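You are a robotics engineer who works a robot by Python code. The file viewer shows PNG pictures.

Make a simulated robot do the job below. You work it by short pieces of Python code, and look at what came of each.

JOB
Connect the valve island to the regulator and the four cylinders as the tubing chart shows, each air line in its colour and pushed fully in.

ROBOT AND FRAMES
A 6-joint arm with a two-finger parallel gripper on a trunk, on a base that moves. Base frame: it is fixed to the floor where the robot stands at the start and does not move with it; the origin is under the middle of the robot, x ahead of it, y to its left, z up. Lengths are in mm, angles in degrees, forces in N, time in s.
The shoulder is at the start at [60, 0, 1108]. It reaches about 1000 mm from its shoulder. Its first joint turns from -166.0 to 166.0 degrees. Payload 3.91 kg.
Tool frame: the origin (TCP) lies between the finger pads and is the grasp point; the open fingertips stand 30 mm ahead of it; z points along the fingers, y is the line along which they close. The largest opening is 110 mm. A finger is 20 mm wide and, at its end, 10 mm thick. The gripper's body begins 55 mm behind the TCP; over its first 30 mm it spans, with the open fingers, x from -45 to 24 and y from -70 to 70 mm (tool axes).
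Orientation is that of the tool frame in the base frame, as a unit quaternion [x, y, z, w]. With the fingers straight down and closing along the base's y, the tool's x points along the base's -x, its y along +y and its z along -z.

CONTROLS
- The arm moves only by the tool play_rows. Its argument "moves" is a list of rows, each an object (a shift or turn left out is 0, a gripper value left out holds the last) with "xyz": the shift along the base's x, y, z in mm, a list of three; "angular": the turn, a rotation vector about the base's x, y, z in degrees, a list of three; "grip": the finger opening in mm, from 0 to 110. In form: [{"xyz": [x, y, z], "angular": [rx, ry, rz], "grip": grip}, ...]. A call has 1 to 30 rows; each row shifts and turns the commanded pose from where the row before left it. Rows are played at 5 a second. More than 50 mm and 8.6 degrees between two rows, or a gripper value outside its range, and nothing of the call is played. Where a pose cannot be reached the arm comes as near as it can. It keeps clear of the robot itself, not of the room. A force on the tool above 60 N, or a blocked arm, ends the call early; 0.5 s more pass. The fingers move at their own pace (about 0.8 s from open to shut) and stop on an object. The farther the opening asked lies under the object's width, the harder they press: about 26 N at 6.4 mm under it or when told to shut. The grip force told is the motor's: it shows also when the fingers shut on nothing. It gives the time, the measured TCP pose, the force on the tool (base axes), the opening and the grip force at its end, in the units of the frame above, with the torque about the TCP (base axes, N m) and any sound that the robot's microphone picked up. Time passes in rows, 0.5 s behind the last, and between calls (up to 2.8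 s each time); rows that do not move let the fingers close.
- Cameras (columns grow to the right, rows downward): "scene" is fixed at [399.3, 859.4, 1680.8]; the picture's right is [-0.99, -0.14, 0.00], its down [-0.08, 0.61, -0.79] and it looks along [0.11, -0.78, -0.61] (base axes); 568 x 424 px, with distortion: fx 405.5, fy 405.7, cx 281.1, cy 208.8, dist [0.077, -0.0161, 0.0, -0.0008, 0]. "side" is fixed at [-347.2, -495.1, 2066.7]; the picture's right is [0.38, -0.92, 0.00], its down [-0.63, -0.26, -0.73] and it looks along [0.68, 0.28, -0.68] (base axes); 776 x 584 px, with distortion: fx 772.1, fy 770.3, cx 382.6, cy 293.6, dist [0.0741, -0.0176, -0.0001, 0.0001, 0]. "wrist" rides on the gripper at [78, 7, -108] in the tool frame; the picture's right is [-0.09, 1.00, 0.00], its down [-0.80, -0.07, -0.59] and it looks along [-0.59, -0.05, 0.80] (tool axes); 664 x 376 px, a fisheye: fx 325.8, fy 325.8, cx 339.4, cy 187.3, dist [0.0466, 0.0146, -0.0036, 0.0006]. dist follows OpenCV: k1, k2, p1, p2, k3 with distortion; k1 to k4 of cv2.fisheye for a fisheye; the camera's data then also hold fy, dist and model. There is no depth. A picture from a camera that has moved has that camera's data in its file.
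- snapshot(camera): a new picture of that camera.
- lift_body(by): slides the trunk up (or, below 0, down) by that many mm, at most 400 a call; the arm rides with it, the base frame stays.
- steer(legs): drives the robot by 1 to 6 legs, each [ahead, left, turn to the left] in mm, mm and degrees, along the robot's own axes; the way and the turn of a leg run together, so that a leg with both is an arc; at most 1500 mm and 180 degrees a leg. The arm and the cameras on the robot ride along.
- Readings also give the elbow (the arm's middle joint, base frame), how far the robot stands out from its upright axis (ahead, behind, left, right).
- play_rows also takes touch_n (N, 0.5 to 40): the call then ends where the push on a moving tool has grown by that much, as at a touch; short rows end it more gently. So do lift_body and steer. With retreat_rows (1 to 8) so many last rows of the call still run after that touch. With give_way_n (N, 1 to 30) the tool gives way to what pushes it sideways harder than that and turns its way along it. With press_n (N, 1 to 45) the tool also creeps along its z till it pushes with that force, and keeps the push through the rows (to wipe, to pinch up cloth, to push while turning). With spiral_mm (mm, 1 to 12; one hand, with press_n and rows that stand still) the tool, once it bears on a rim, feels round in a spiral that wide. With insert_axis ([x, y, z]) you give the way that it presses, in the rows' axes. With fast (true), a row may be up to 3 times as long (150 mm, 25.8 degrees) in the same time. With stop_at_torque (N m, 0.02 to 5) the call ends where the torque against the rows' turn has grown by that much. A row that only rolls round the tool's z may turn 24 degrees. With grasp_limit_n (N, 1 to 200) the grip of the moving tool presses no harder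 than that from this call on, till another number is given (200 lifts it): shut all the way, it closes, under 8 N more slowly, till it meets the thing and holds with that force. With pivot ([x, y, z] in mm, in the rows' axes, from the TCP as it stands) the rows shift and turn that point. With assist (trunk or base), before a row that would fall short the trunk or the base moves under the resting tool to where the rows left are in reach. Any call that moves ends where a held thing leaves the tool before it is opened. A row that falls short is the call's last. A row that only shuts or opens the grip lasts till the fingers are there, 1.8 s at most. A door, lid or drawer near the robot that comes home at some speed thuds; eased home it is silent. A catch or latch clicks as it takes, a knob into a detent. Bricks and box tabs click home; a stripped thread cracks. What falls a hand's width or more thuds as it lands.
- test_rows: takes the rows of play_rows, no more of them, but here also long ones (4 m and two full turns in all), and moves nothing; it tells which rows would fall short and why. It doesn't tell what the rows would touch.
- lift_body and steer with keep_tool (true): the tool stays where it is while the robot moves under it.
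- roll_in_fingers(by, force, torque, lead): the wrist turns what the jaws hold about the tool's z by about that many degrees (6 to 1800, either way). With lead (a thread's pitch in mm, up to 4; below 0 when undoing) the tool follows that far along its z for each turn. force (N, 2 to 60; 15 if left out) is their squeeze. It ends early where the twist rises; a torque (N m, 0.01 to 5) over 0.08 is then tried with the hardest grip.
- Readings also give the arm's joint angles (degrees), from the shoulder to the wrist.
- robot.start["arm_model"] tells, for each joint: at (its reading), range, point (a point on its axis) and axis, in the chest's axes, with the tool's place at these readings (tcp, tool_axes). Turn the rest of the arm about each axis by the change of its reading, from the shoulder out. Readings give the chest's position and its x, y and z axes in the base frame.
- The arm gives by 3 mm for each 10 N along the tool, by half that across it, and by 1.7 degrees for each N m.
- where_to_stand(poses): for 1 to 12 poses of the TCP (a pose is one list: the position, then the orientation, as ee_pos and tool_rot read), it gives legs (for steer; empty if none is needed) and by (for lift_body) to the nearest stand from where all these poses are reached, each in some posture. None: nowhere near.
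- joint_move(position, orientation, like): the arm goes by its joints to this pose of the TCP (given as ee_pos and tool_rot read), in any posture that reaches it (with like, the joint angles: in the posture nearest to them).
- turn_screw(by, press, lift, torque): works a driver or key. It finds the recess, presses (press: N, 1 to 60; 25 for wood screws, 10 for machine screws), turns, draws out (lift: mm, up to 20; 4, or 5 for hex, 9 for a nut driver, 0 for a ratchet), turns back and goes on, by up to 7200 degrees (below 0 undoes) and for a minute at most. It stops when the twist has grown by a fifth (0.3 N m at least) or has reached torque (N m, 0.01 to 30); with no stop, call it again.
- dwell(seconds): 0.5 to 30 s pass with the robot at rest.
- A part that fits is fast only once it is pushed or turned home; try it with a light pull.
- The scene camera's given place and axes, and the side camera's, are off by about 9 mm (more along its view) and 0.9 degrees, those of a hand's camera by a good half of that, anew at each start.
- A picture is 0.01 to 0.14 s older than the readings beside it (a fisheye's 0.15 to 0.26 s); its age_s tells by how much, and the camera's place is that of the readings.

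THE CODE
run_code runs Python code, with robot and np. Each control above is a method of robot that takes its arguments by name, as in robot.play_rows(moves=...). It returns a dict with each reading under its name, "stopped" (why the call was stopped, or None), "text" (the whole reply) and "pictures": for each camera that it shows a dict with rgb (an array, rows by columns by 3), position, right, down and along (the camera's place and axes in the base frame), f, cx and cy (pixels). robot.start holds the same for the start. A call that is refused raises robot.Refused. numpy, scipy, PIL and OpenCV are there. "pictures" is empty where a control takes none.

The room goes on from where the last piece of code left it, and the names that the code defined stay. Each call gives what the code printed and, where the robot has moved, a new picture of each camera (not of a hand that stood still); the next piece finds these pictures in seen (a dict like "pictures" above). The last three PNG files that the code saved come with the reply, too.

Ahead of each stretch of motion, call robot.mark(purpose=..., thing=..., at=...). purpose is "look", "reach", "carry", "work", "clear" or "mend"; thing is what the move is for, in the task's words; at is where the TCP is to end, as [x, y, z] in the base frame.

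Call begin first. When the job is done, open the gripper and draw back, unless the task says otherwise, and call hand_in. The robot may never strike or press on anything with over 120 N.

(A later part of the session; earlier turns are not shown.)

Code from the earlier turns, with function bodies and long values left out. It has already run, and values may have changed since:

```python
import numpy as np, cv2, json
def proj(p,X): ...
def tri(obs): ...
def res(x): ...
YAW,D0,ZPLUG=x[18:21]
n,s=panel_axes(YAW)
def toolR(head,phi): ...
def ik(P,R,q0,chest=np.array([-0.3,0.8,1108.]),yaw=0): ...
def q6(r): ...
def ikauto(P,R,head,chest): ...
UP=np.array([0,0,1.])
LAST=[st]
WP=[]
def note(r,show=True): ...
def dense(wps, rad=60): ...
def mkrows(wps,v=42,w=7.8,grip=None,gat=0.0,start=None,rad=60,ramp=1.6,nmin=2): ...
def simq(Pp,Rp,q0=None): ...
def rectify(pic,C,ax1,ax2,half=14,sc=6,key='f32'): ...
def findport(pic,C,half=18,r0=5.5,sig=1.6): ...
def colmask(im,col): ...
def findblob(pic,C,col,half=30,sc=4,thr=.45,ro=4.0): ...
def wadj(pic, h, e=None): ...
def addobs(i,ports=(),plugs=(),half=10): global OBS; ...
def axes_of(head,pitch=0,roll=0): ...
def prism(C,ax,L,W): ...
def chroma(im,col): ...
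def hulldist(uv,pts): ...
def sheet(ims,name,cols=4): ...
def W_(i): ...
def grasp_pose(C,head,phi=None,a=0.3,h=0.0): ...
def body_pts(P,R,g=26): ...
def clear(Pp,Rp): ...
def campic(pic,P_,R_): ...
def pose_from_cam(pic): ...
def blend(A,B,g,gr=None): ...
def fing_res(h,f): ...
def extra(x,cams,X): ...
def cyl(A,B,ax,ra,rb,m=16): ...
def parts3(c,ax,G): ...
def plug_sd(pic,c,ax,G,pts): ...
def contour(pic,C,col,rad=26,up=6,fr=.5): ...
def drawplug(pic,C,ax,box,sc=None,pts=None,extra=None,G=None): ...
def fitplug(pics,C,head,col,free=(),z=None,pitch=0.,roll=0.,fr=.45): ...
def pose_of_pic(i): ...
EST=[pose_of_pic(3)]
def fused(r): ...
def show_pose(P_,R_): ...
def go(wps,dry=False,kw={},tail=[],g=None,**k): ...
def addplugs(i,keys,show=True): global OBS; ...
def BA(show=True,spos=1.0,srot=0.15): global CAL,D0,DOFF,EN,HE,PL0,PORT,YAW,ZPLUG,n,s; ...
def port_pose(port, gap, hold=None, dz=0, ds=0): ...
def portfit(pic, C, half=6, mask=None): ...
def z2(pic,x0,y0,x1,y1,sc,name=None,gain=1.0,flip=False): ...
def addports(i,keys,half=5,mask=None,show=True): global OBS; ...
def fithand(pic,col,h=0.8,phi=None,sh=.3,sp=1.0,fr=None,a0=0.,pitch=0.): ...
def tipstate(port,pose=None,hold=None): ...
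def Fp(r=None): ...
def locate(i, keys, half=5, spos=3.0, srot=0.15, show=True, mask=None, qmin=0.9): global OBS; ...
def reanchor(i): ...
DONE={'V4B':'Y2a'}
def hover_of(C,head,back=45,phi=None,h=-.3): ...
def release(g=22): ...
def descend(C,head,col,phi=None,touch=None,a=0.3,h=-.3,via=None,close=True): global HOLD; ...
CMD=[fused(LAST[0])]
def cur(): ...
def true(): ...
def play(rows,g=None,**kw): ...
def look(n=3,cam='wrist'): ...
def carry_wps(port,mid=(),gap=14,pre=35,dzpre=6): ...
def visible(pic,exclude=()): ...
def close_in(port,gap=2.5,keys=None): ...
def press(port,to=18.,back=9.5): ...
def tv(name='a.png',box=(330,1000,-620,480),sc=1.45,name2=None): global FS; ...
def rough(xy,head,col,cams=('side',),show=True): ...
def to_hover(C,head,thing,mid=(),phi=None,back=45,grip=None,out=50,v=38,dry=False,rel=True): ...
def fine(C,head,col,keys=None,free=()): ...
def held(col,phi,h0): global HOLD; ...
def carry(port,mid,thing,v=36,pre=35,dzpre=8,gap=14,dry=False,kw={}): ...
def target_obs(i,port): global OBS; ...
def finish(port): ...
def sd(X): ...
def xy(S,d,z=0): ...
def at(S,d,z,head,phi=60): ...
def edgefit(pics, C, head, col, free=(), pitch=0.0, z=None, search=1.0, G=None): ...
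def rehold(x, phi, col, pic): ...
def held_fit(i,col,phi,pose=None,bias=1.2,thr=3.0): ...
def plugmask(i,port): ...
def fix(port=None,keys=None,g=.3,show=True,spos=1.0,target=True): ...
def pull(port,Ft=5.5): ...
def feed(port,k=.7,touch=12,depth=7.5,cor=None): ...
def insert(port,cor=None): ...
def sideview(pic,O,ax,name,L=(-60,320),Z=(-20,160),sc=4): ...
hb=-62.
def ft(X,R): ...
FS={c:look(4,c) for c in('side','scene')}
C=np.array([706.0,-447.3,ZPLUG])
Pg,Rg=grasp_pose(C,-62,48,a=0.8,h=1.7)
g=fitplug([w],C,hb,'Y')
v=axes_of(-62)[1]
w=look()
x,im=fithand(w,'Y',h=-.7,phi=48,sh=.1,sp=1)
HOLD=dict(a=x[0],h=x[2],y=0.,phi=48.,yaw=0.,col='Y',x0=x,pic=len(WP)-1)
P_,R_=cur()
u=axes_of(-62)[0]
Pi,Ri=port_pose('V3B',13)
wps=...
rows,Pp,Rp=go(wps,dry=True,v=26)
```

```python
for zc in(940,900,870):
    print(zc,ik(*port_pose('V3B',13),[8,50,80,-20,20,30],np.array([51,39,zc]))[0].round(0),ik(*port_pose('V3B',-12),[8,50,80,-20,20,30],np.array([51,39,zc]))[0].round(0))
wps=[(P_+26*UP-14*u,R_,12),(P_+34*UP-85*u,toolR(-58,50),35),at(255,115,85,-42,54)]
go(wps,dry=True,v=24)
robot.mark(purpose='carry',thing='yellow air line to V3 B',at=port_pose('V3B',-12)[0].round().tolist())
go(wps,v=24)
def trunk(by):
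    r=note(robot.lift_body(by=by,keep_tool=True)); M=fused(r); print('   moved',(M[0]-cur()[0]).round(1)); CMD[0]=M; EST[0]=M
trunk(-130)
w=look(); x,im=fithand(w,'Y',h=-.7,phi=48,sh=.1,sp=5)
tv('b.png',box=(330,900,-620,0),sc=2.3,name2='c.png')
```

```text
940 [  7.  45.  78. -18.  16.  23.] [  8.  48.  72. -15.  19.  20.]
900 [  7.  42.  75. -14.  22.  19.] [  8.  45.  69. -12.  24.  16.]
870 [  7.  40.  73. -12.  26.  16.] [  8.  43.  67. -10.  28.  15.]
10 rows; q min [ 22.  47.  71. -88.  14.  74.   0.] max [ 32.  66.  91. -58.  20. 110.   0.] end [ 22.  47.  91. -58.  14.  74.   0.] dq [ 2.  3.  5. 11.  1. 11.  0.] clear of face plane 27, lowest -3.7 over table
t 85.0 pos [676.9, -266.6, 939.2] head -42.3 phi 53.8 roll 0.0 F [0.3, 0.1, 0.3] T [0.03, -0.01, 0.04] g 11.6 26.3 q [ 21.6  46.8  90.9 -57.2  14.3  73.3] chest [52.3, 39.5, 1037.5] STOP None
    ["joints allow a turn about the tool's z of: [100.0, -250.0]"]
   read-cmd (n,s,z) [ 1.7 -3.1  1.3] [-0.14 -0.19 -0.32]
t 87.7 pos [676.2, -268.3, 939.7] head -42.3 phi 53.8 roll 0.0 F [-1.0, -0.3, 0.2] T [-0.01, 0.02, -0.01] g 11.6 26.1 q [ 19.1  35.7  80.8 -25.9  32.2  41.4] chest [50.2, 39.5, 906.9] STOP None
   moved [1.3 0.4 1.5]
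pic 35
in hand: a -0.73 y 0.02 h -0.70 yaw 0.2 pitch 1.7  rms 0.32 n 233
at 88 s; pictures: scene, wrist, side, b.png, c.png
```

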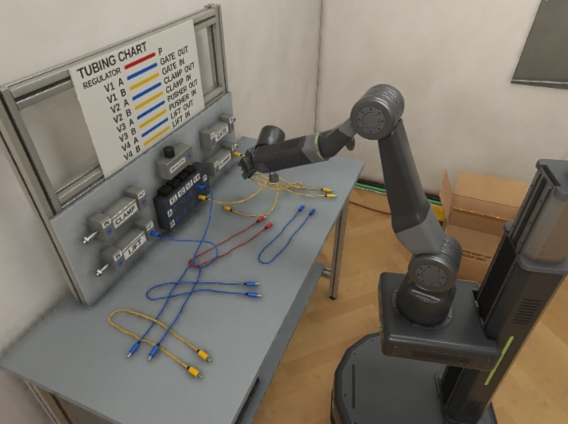

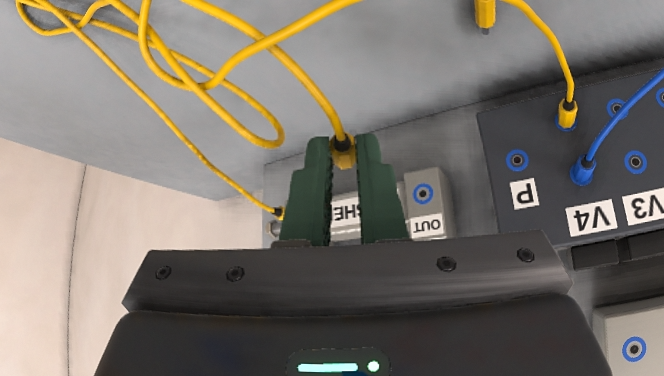

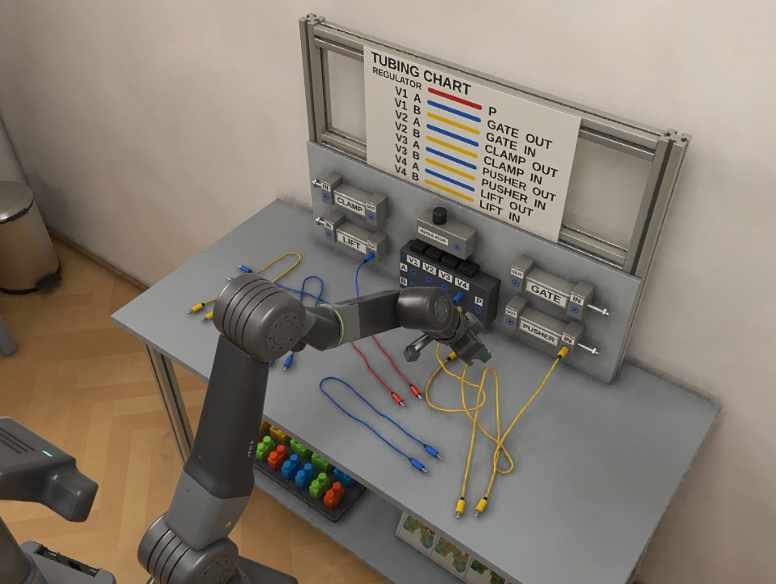

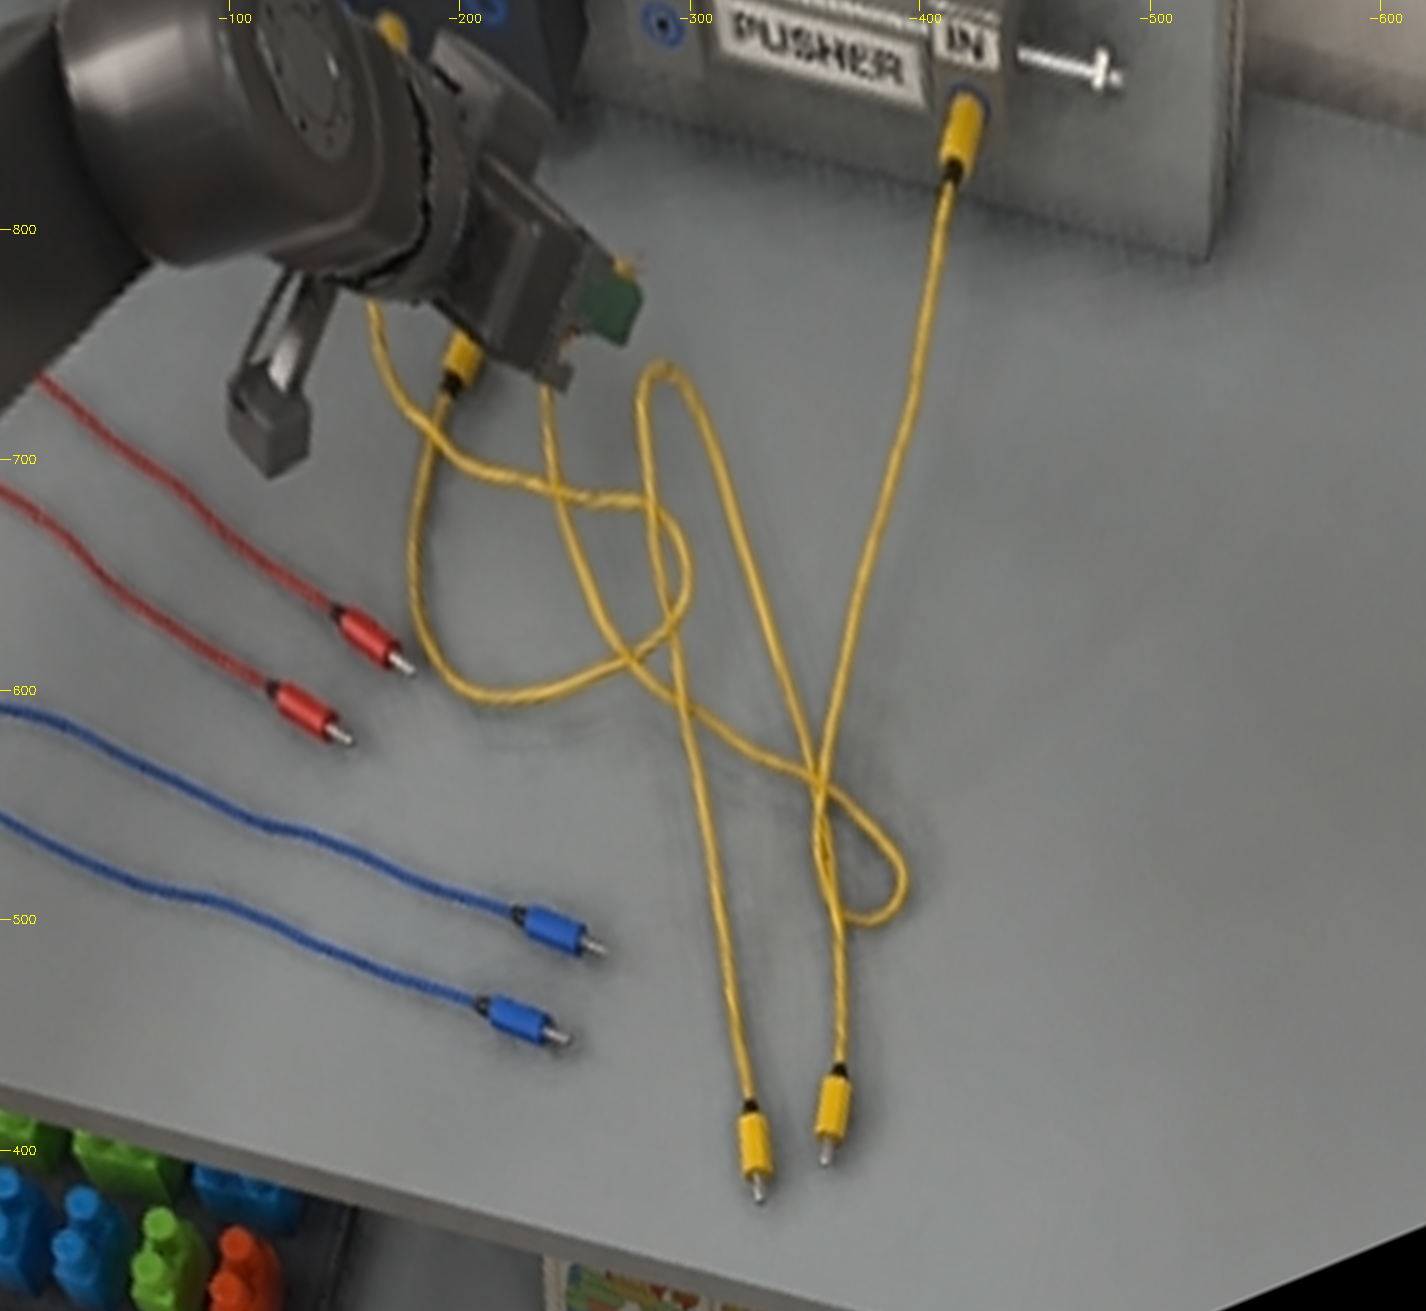

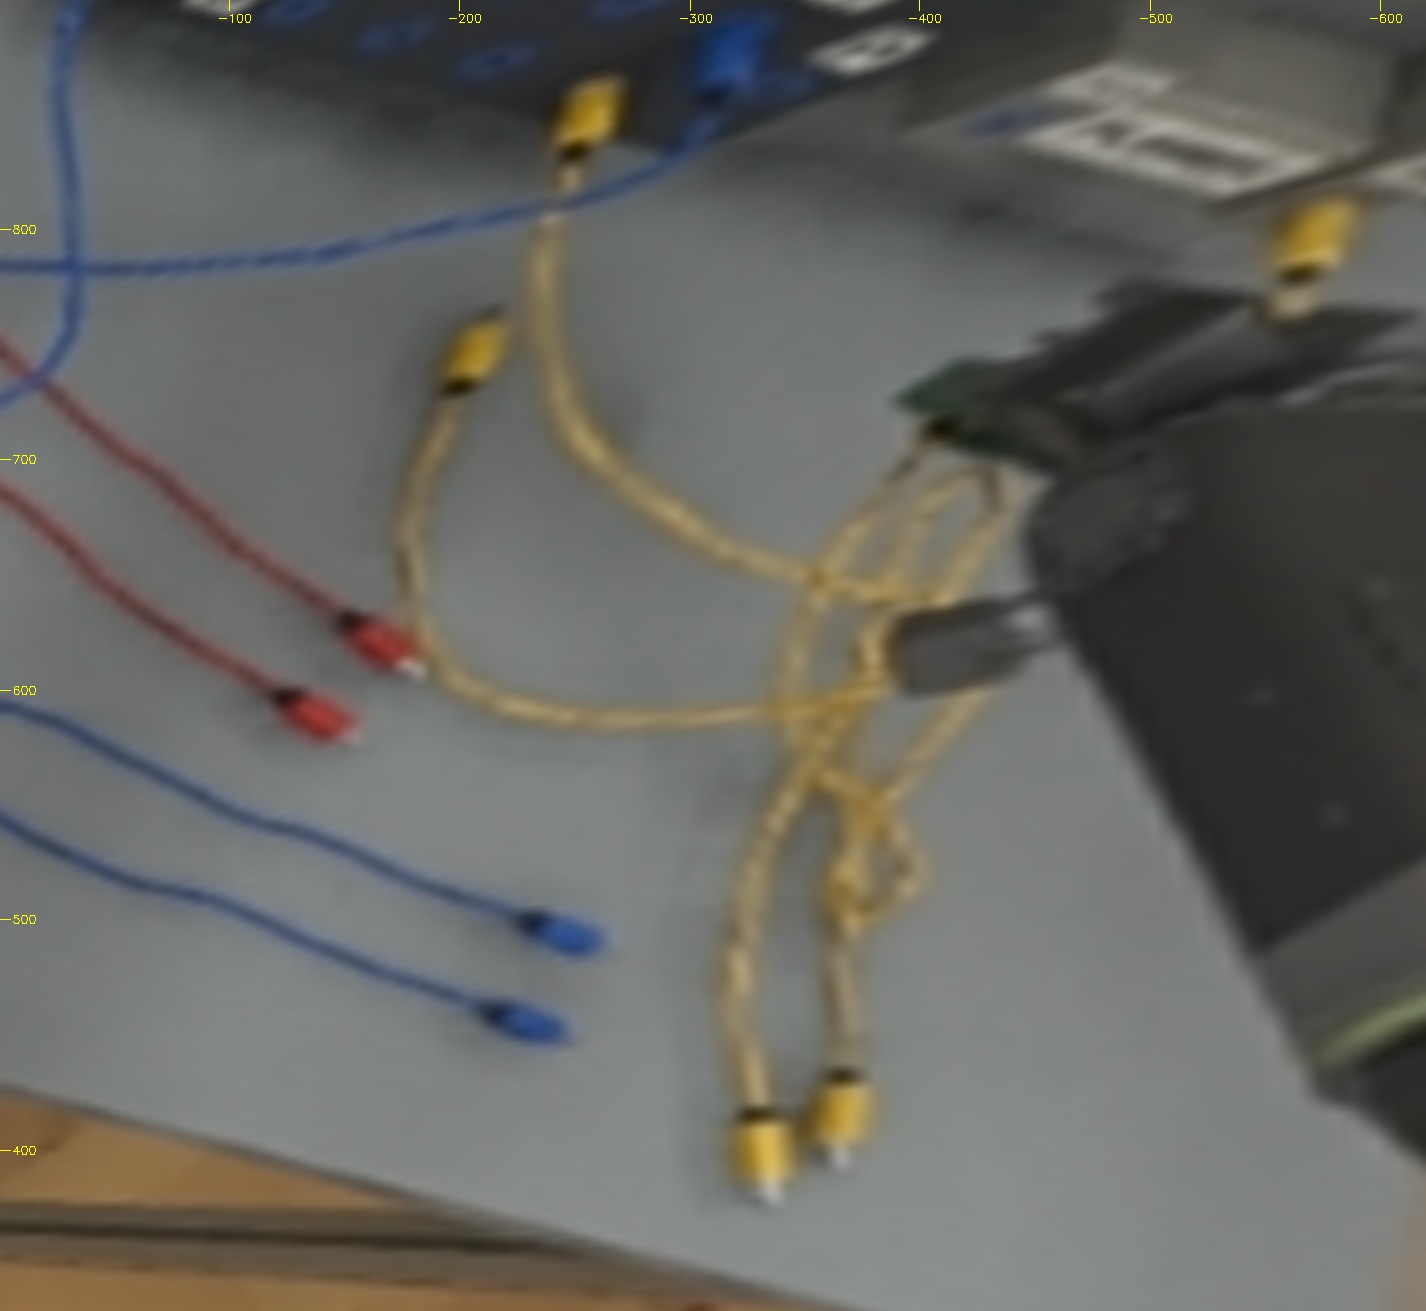

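```python
fix(g=.6)
Pi,Ri=port_pose('V3B',13)
wps=[at(150,75,125,-24,52)+(40,),(Pi+62*UP-7*n,toolR(-16,49),24),(Pi,Ri)]
go(wps,dry=True,v=24)
r=go(wps,v=24,tail=[{}])
def arrived(port):
    w=look(); x,im=fithand(w,HOLD['col'],h=HOLD['h'],phi=HOLD['phi'],a0=HOLD['a'],sp=5,sh=.1)
    ims=fix(port,g=.3)
    sheet([im,z2(WP[HOLD['pic']],300,110,390,200,5,None,1.5),z2(w,300,110,390,200,5,None,1.5)]+ims[-1:],'a.png'); return x
arrived('V3B')
```

```text
REG ds 0.48 dz -0.89 q 0.99;  V3A ds 0.39 dz -1.07 q 0.96;  V3B ds 0.58 dz -1.27 q 0.71;  P ds 0.45 dz -1.16 q 0.96;  PO ds 0.61 dz -1.18 q 0.99;
  e [ 0.33 -0.36  0.71] [-0.04 -0.06  0.04] rms 0.1 pos [ 676.7 -268.   940.6] head -42.3 phi 53.7 roll 0.0
12 rows; q min [  7.  35.  72. -26.  21.  17.   0.] max [ 19.  43.  81. -12.  34.  42.   0.] end [  8.  43.  75. -14.  21.  19.   0.] dq [2. 2. 1. 3. 3. 4. 0.] clear of face plane 29, lowest 52.3 over table
t 91.1 pos [787.2, -130.6, 901.7] head -14.6 phi 48.0 roll -0.3 F [0.4, -0.9, 1.2] T [-0.01, -0.01, 0.01] g 11.6 26.1 q [  7.5  43.   75.3 -14.5  20.6  18.8] chest [50.4, 39.8, 906.9] STOP None
    ["joints allow a turn about the tool's z of: [150.0, -190.0]"]
   read-cmd (n,s,z) [-1.1  0.1 -2.2] [-0.28  0.09  0.26]
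pic 36
in hand: a 0.62 y -0.02 h -0.73 yaw 0.3 pitch 1.6  rms 0.64 n 131
  CO ds -1.47 dz 0.21 q 0.98;  V1B ds -0.76 dz -0.94 q 0.98;  P ds 0.27 dz -1.18 q 0.97;  GI ds 2.43 dz -0.67 q 0.95;  PO ds 0.82 dz -1.32 q 0.99;  V3B ds -0.31 dz -1.08 q 0.96;
  e [1.27 0.32 1.03] [-0.09  0.09  0.02] rms 0.24 pos [ 788.5 -131.3  903. ] head -14.7 phi 48.1 roll -0.3
  tip in/right/up [-12.7   0.4  -0.9]  commanded [-13.1   0.1  -0.6]
  ring residual ds -0.02 dz 0.01 q 0.96
at 92 s; pictures: scene, wrist, side, a.png
```

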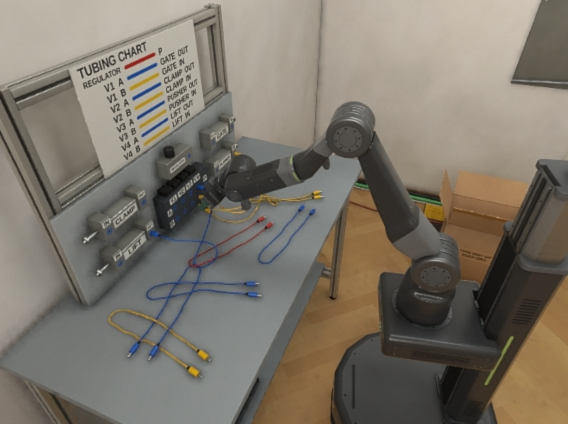

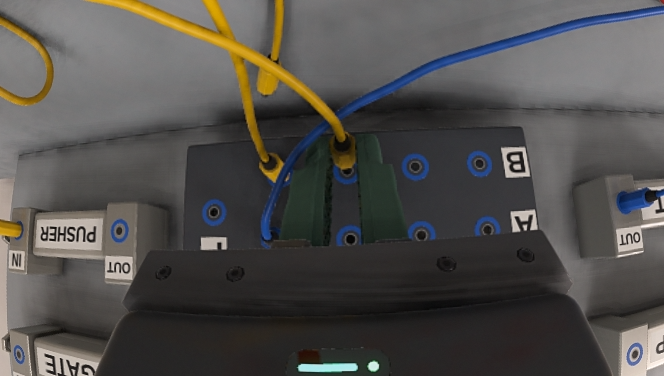

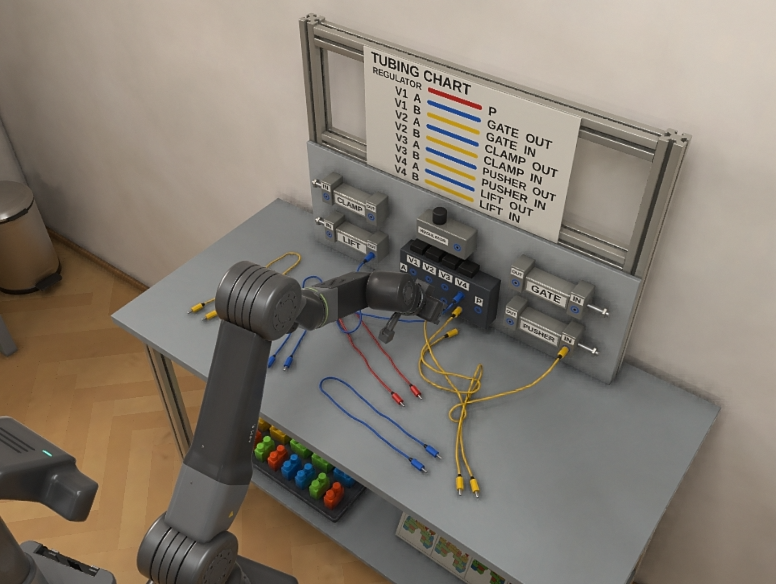

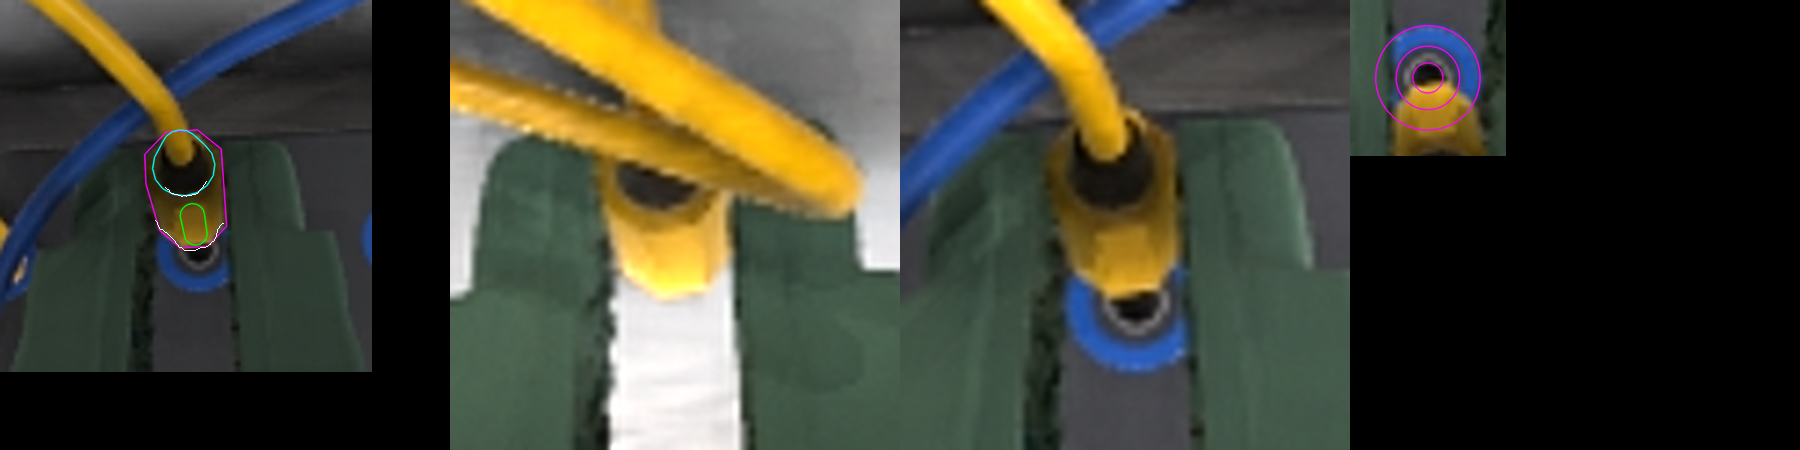

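```python
def plug_in(port,name,gap=3.5):
    w=close_in(port,gap=gap); t=tipstate(port,true())
    if np.hypot(t[1],t[2])>2.2 or np.linalg.norm(Fp())>3.5 or LAST[0]['stopped']:
        z2(w,260,100,430,250,5,'a.png',1.5); print('AIM OFF'); return False
    ok=insert(port)
    if ok: DONE[port]=name
    return ok
plug_in('V3B','Y3b')
tv('b.png',box=(330,900,-620,100),sc=2.1,name2='c.png')
```

```text
t 93.0 pos [797.1, -133.9, 903.9] head -14.8 phi 48.1 roll -0.4 F [-0.3, -0.1, -0.2] T [-0.01, -0.03, -0.02] g 11.6 26.0 q [  7.7  44.   73.1 -13.4  21.7  17.5] chest [50.4, 39.9, 906.9] STOP None
    ["joints allow a turn about the tool's z of: [150.0, -190.0]"]
   read-cmd (n,s,z) [-0.2  0.7  0. ] [-0.33  0.24  0.12]
pic 37
  CO ds -0.58 dz 0.49 q 0.98;  V1B ds -0.48 dz 0.35 q 0.98;  V2B ds -0.40 dz 0.32 q 0.99;  P ds -0.04 dz 0.30 q 0.98;  GI ds 1.82 dz 1.08 q 0.95;  PO ds 0.39 dz 0.32 q 0.99;  V3B ds -0.30 dz 0.29 q 0.98;
  e [ 0.51  0.7  -0.17] [0.02 0.07 0.12] rms 0.14 pos [ 797.5 -134.3  903.6] head -14.7 phi 48.2 roll -0.3
  tip in/right/up [-3.2  1.  -0.5]  commanded [-3.5  0.2 -0. ]
  ring residual ds 0.01 dz -0.01 q 0.98
t 94.5 pos [805.9, -133.9, 904.2] head -14.7 phi 48.3 roll -0.3 F [-7.5, 2.5, 2.5] T [-0.01, 0.08, -0.01] g 11.6 26.2 q [  7.7  45.2  70.8 -12.8  23.1  16.9] chest [49.9, 39.3, 907.5] STOP None
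    ["joints allow a turn about the tool's z of: [150.0, -190.0]"]
   read-cmd (n,s,z) [-2.6 -1.  -0. ] [-0.14  0.29  0.13]
  fed: tip [ 4.7 -1.5  0.1] cmd [ 7.5 -0.5  0.3] F [-7.9 -0.5  2.5]
t 95.8 pos [812.2, -136.2, 903.2] head -14.9 phi 49.0 roll -0.1 F [-18.2, 4.9, 0.0] T [0.08, 0.38, 0.0] g 11.6 25.7 q [  7.8  46.1  68.6 -11.3  25.   15.6] chest [48.6, 40.3, 908.1] STOP None
    ["joints allow a turn about the tool's z of: [150.0, -190.0]", 'heard: snap']
   read-cmd (n,s,z) [-6.5 -0.4 -1. ] [ 0.25  0.96 -0.01]
  pressed: tip [11.1 -0.9 -1.5] cmd [18.  -0.5  0.3] F [-18.8  -0.1   0. ] ['heard: snap']
t 96.9 pos [811.0, -135.4, 903.8] head -14.8 phi 47.7 roll 0.0 F [8.6, -1.2, 0.9] T [-0.02, -0.19, 0.03] g 11.6 26.4 q [  7.8  45.2  70.8 -12.4  22.1  16.7] chest [50.0, 39.6, 907.6] STOP None
    ['mean force: [7.74, -1.29, -0.43]', "joints allow a turn about the tool's z of: [150.0, -190.0]"]
   read-cmd (n,s,z) [ 2.7 -0.8 -0.4] [ 0.03 -0.36  0.1 ]
pic 38
  tip in/right/up [11.1 -0.1  0. ]  commanded [ 7.4 -0.5  0.3]
  pulled: F [ 7.8 -0.7 -0.4] []
HOLDS
at 97 s; pictures: scene, wrist, side, a.png, b.png, c.png
```

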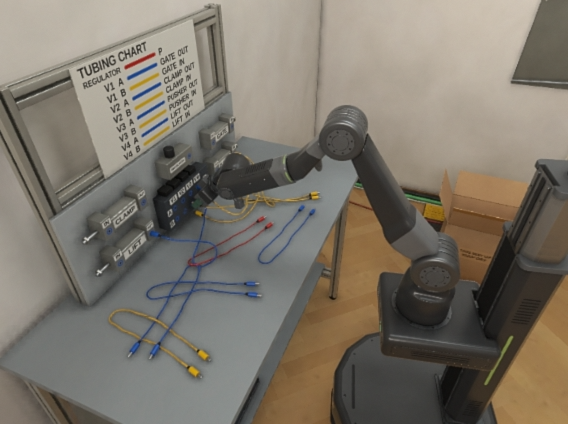

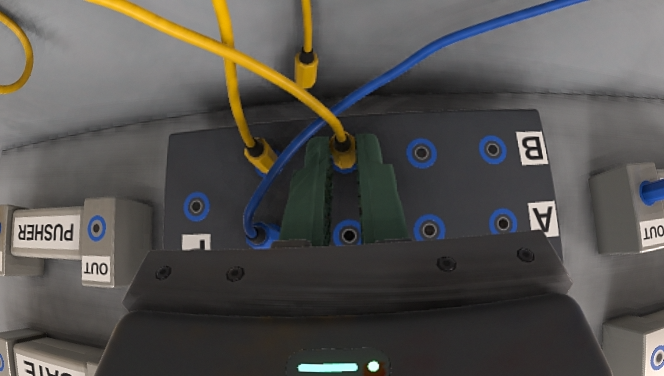

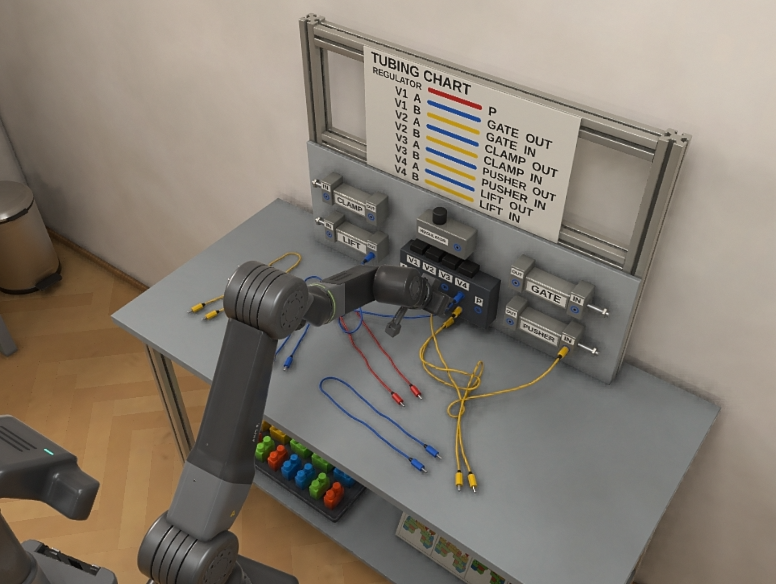

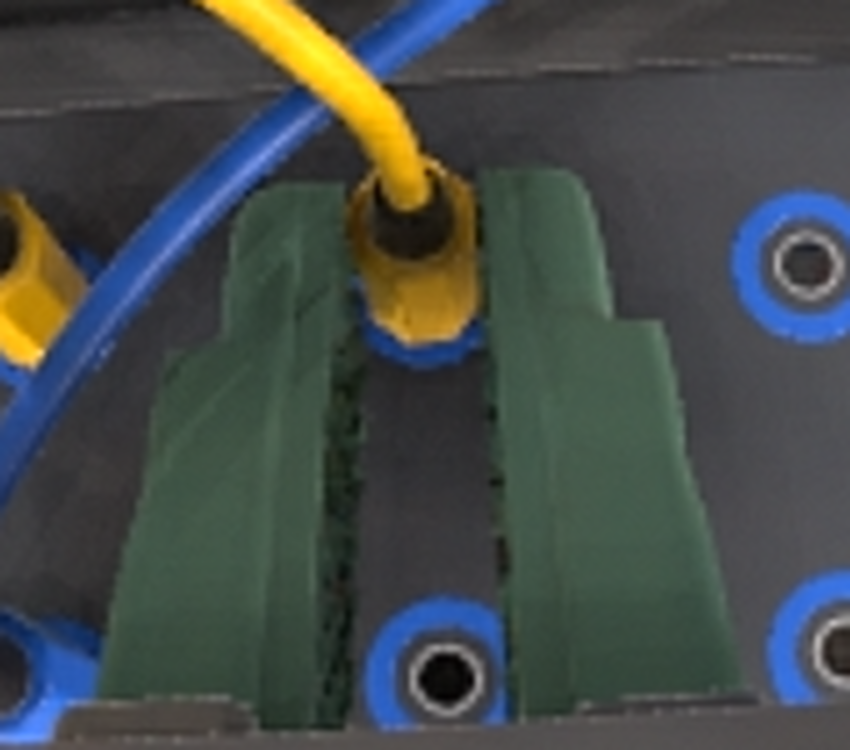

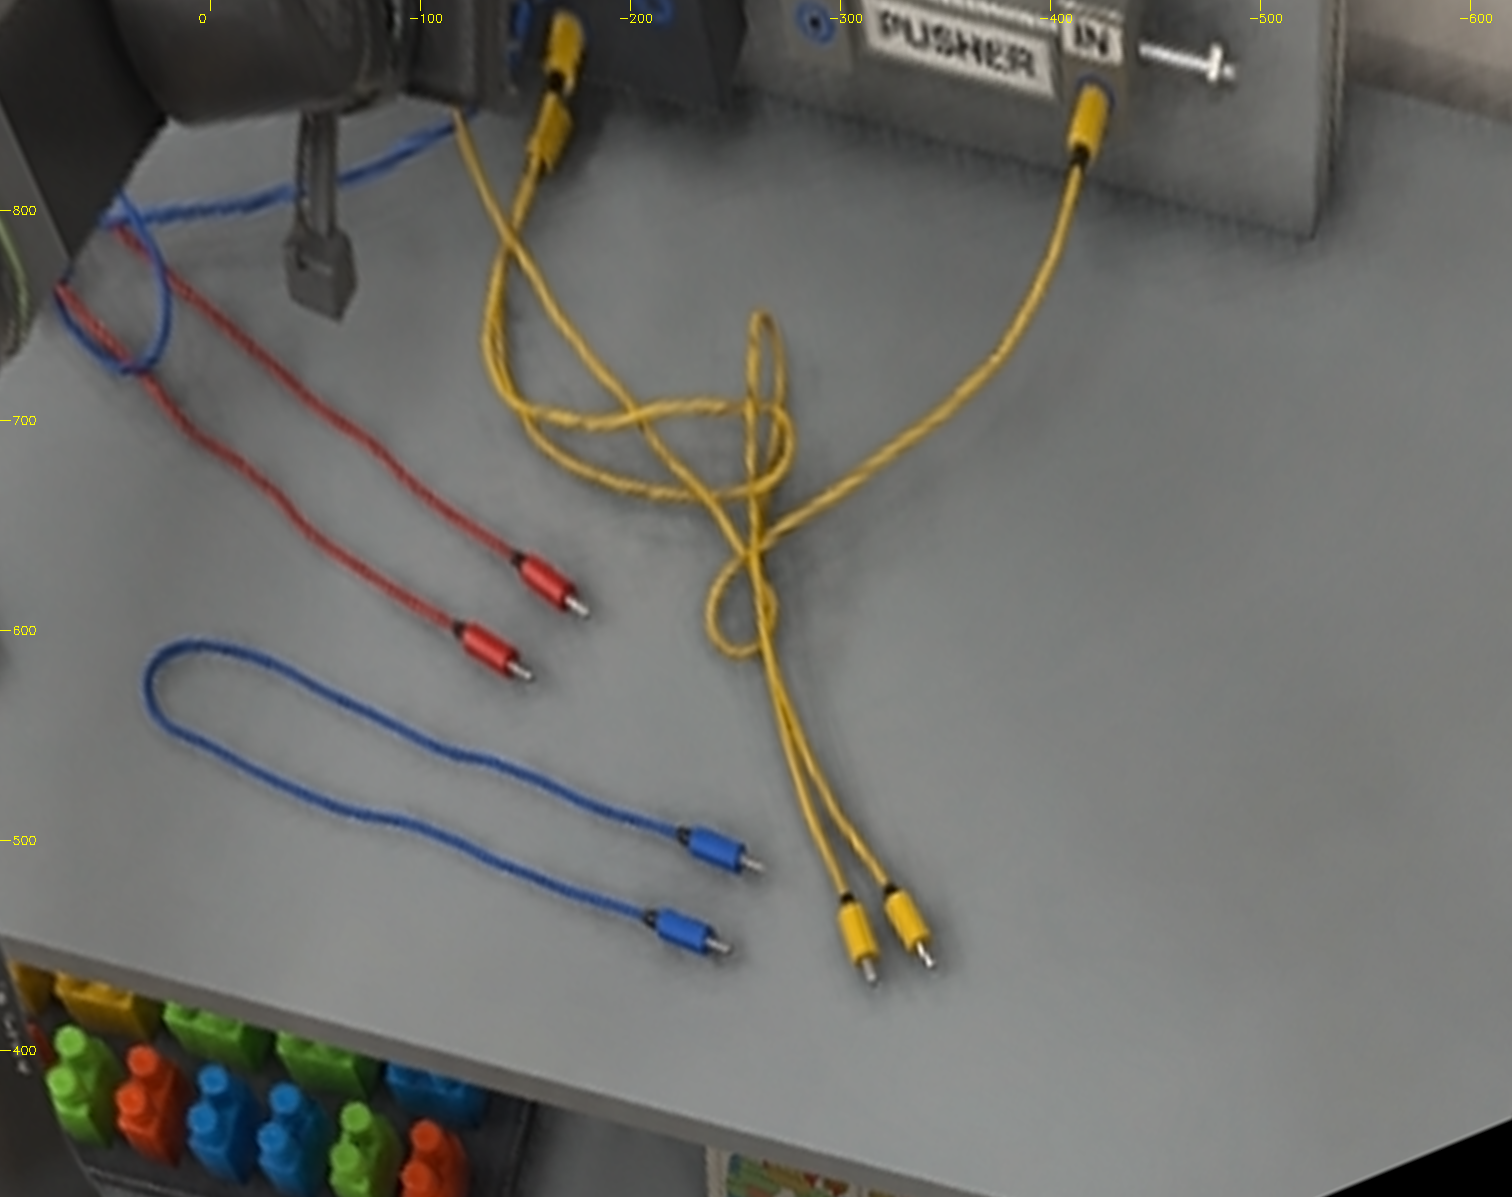

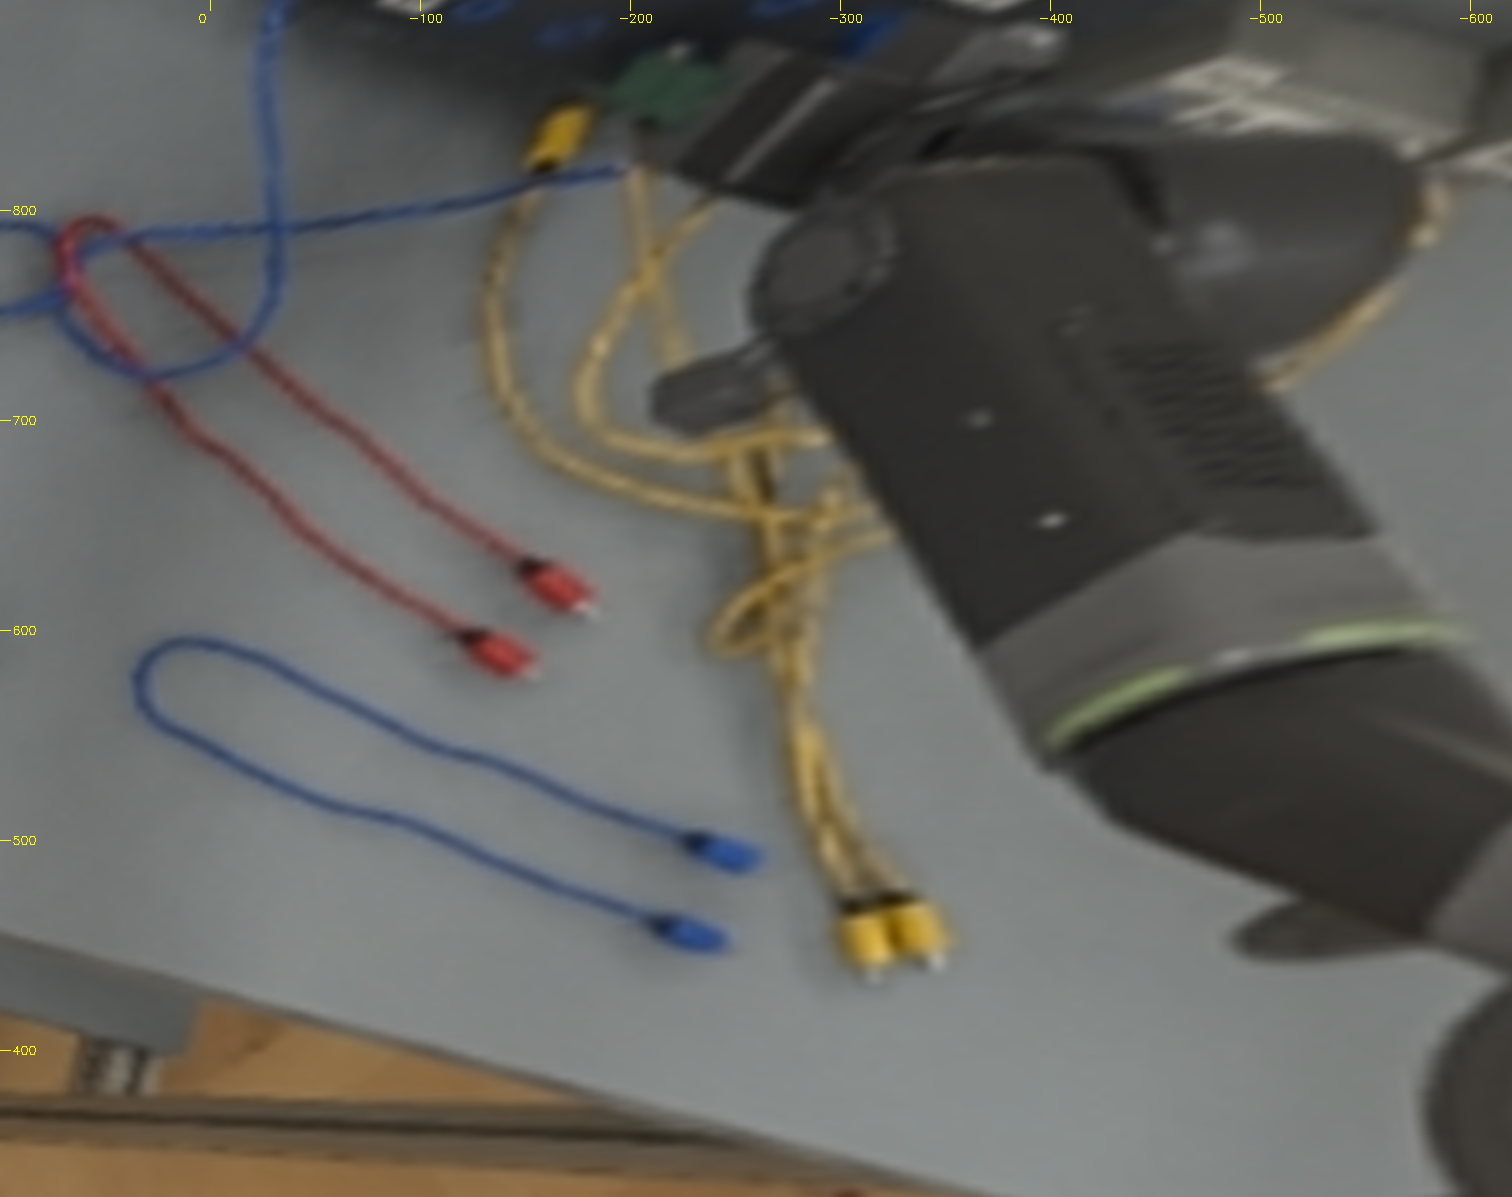

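```python
def tvpt(pic,x,y): return proj(pic,[x,y,ZPLUG-4])[0]
X,e=tri([(FS['side'],tvpt(FS['side'],748,-264)),(W_(38),np.array([29.,55]))]); print(X.round(1),X[2]-ZPLUG,sd(X),e)
z2(FS['side'],405,320,520,440,10,'a.png',1.3)
sheet([z2(W_(36),0,0,120,130,7,None,1.2),z2(W_(38),0,0,120,130,7,None,1.2)],'b.png')
```

```text
[ 727.9 -266.9  841.2] 12.589323725817508 [231.  80.] [array([-0.8,  1.8]), array([3.4, 7.5])]
at 97 s; pictures: a.png, b.png
```

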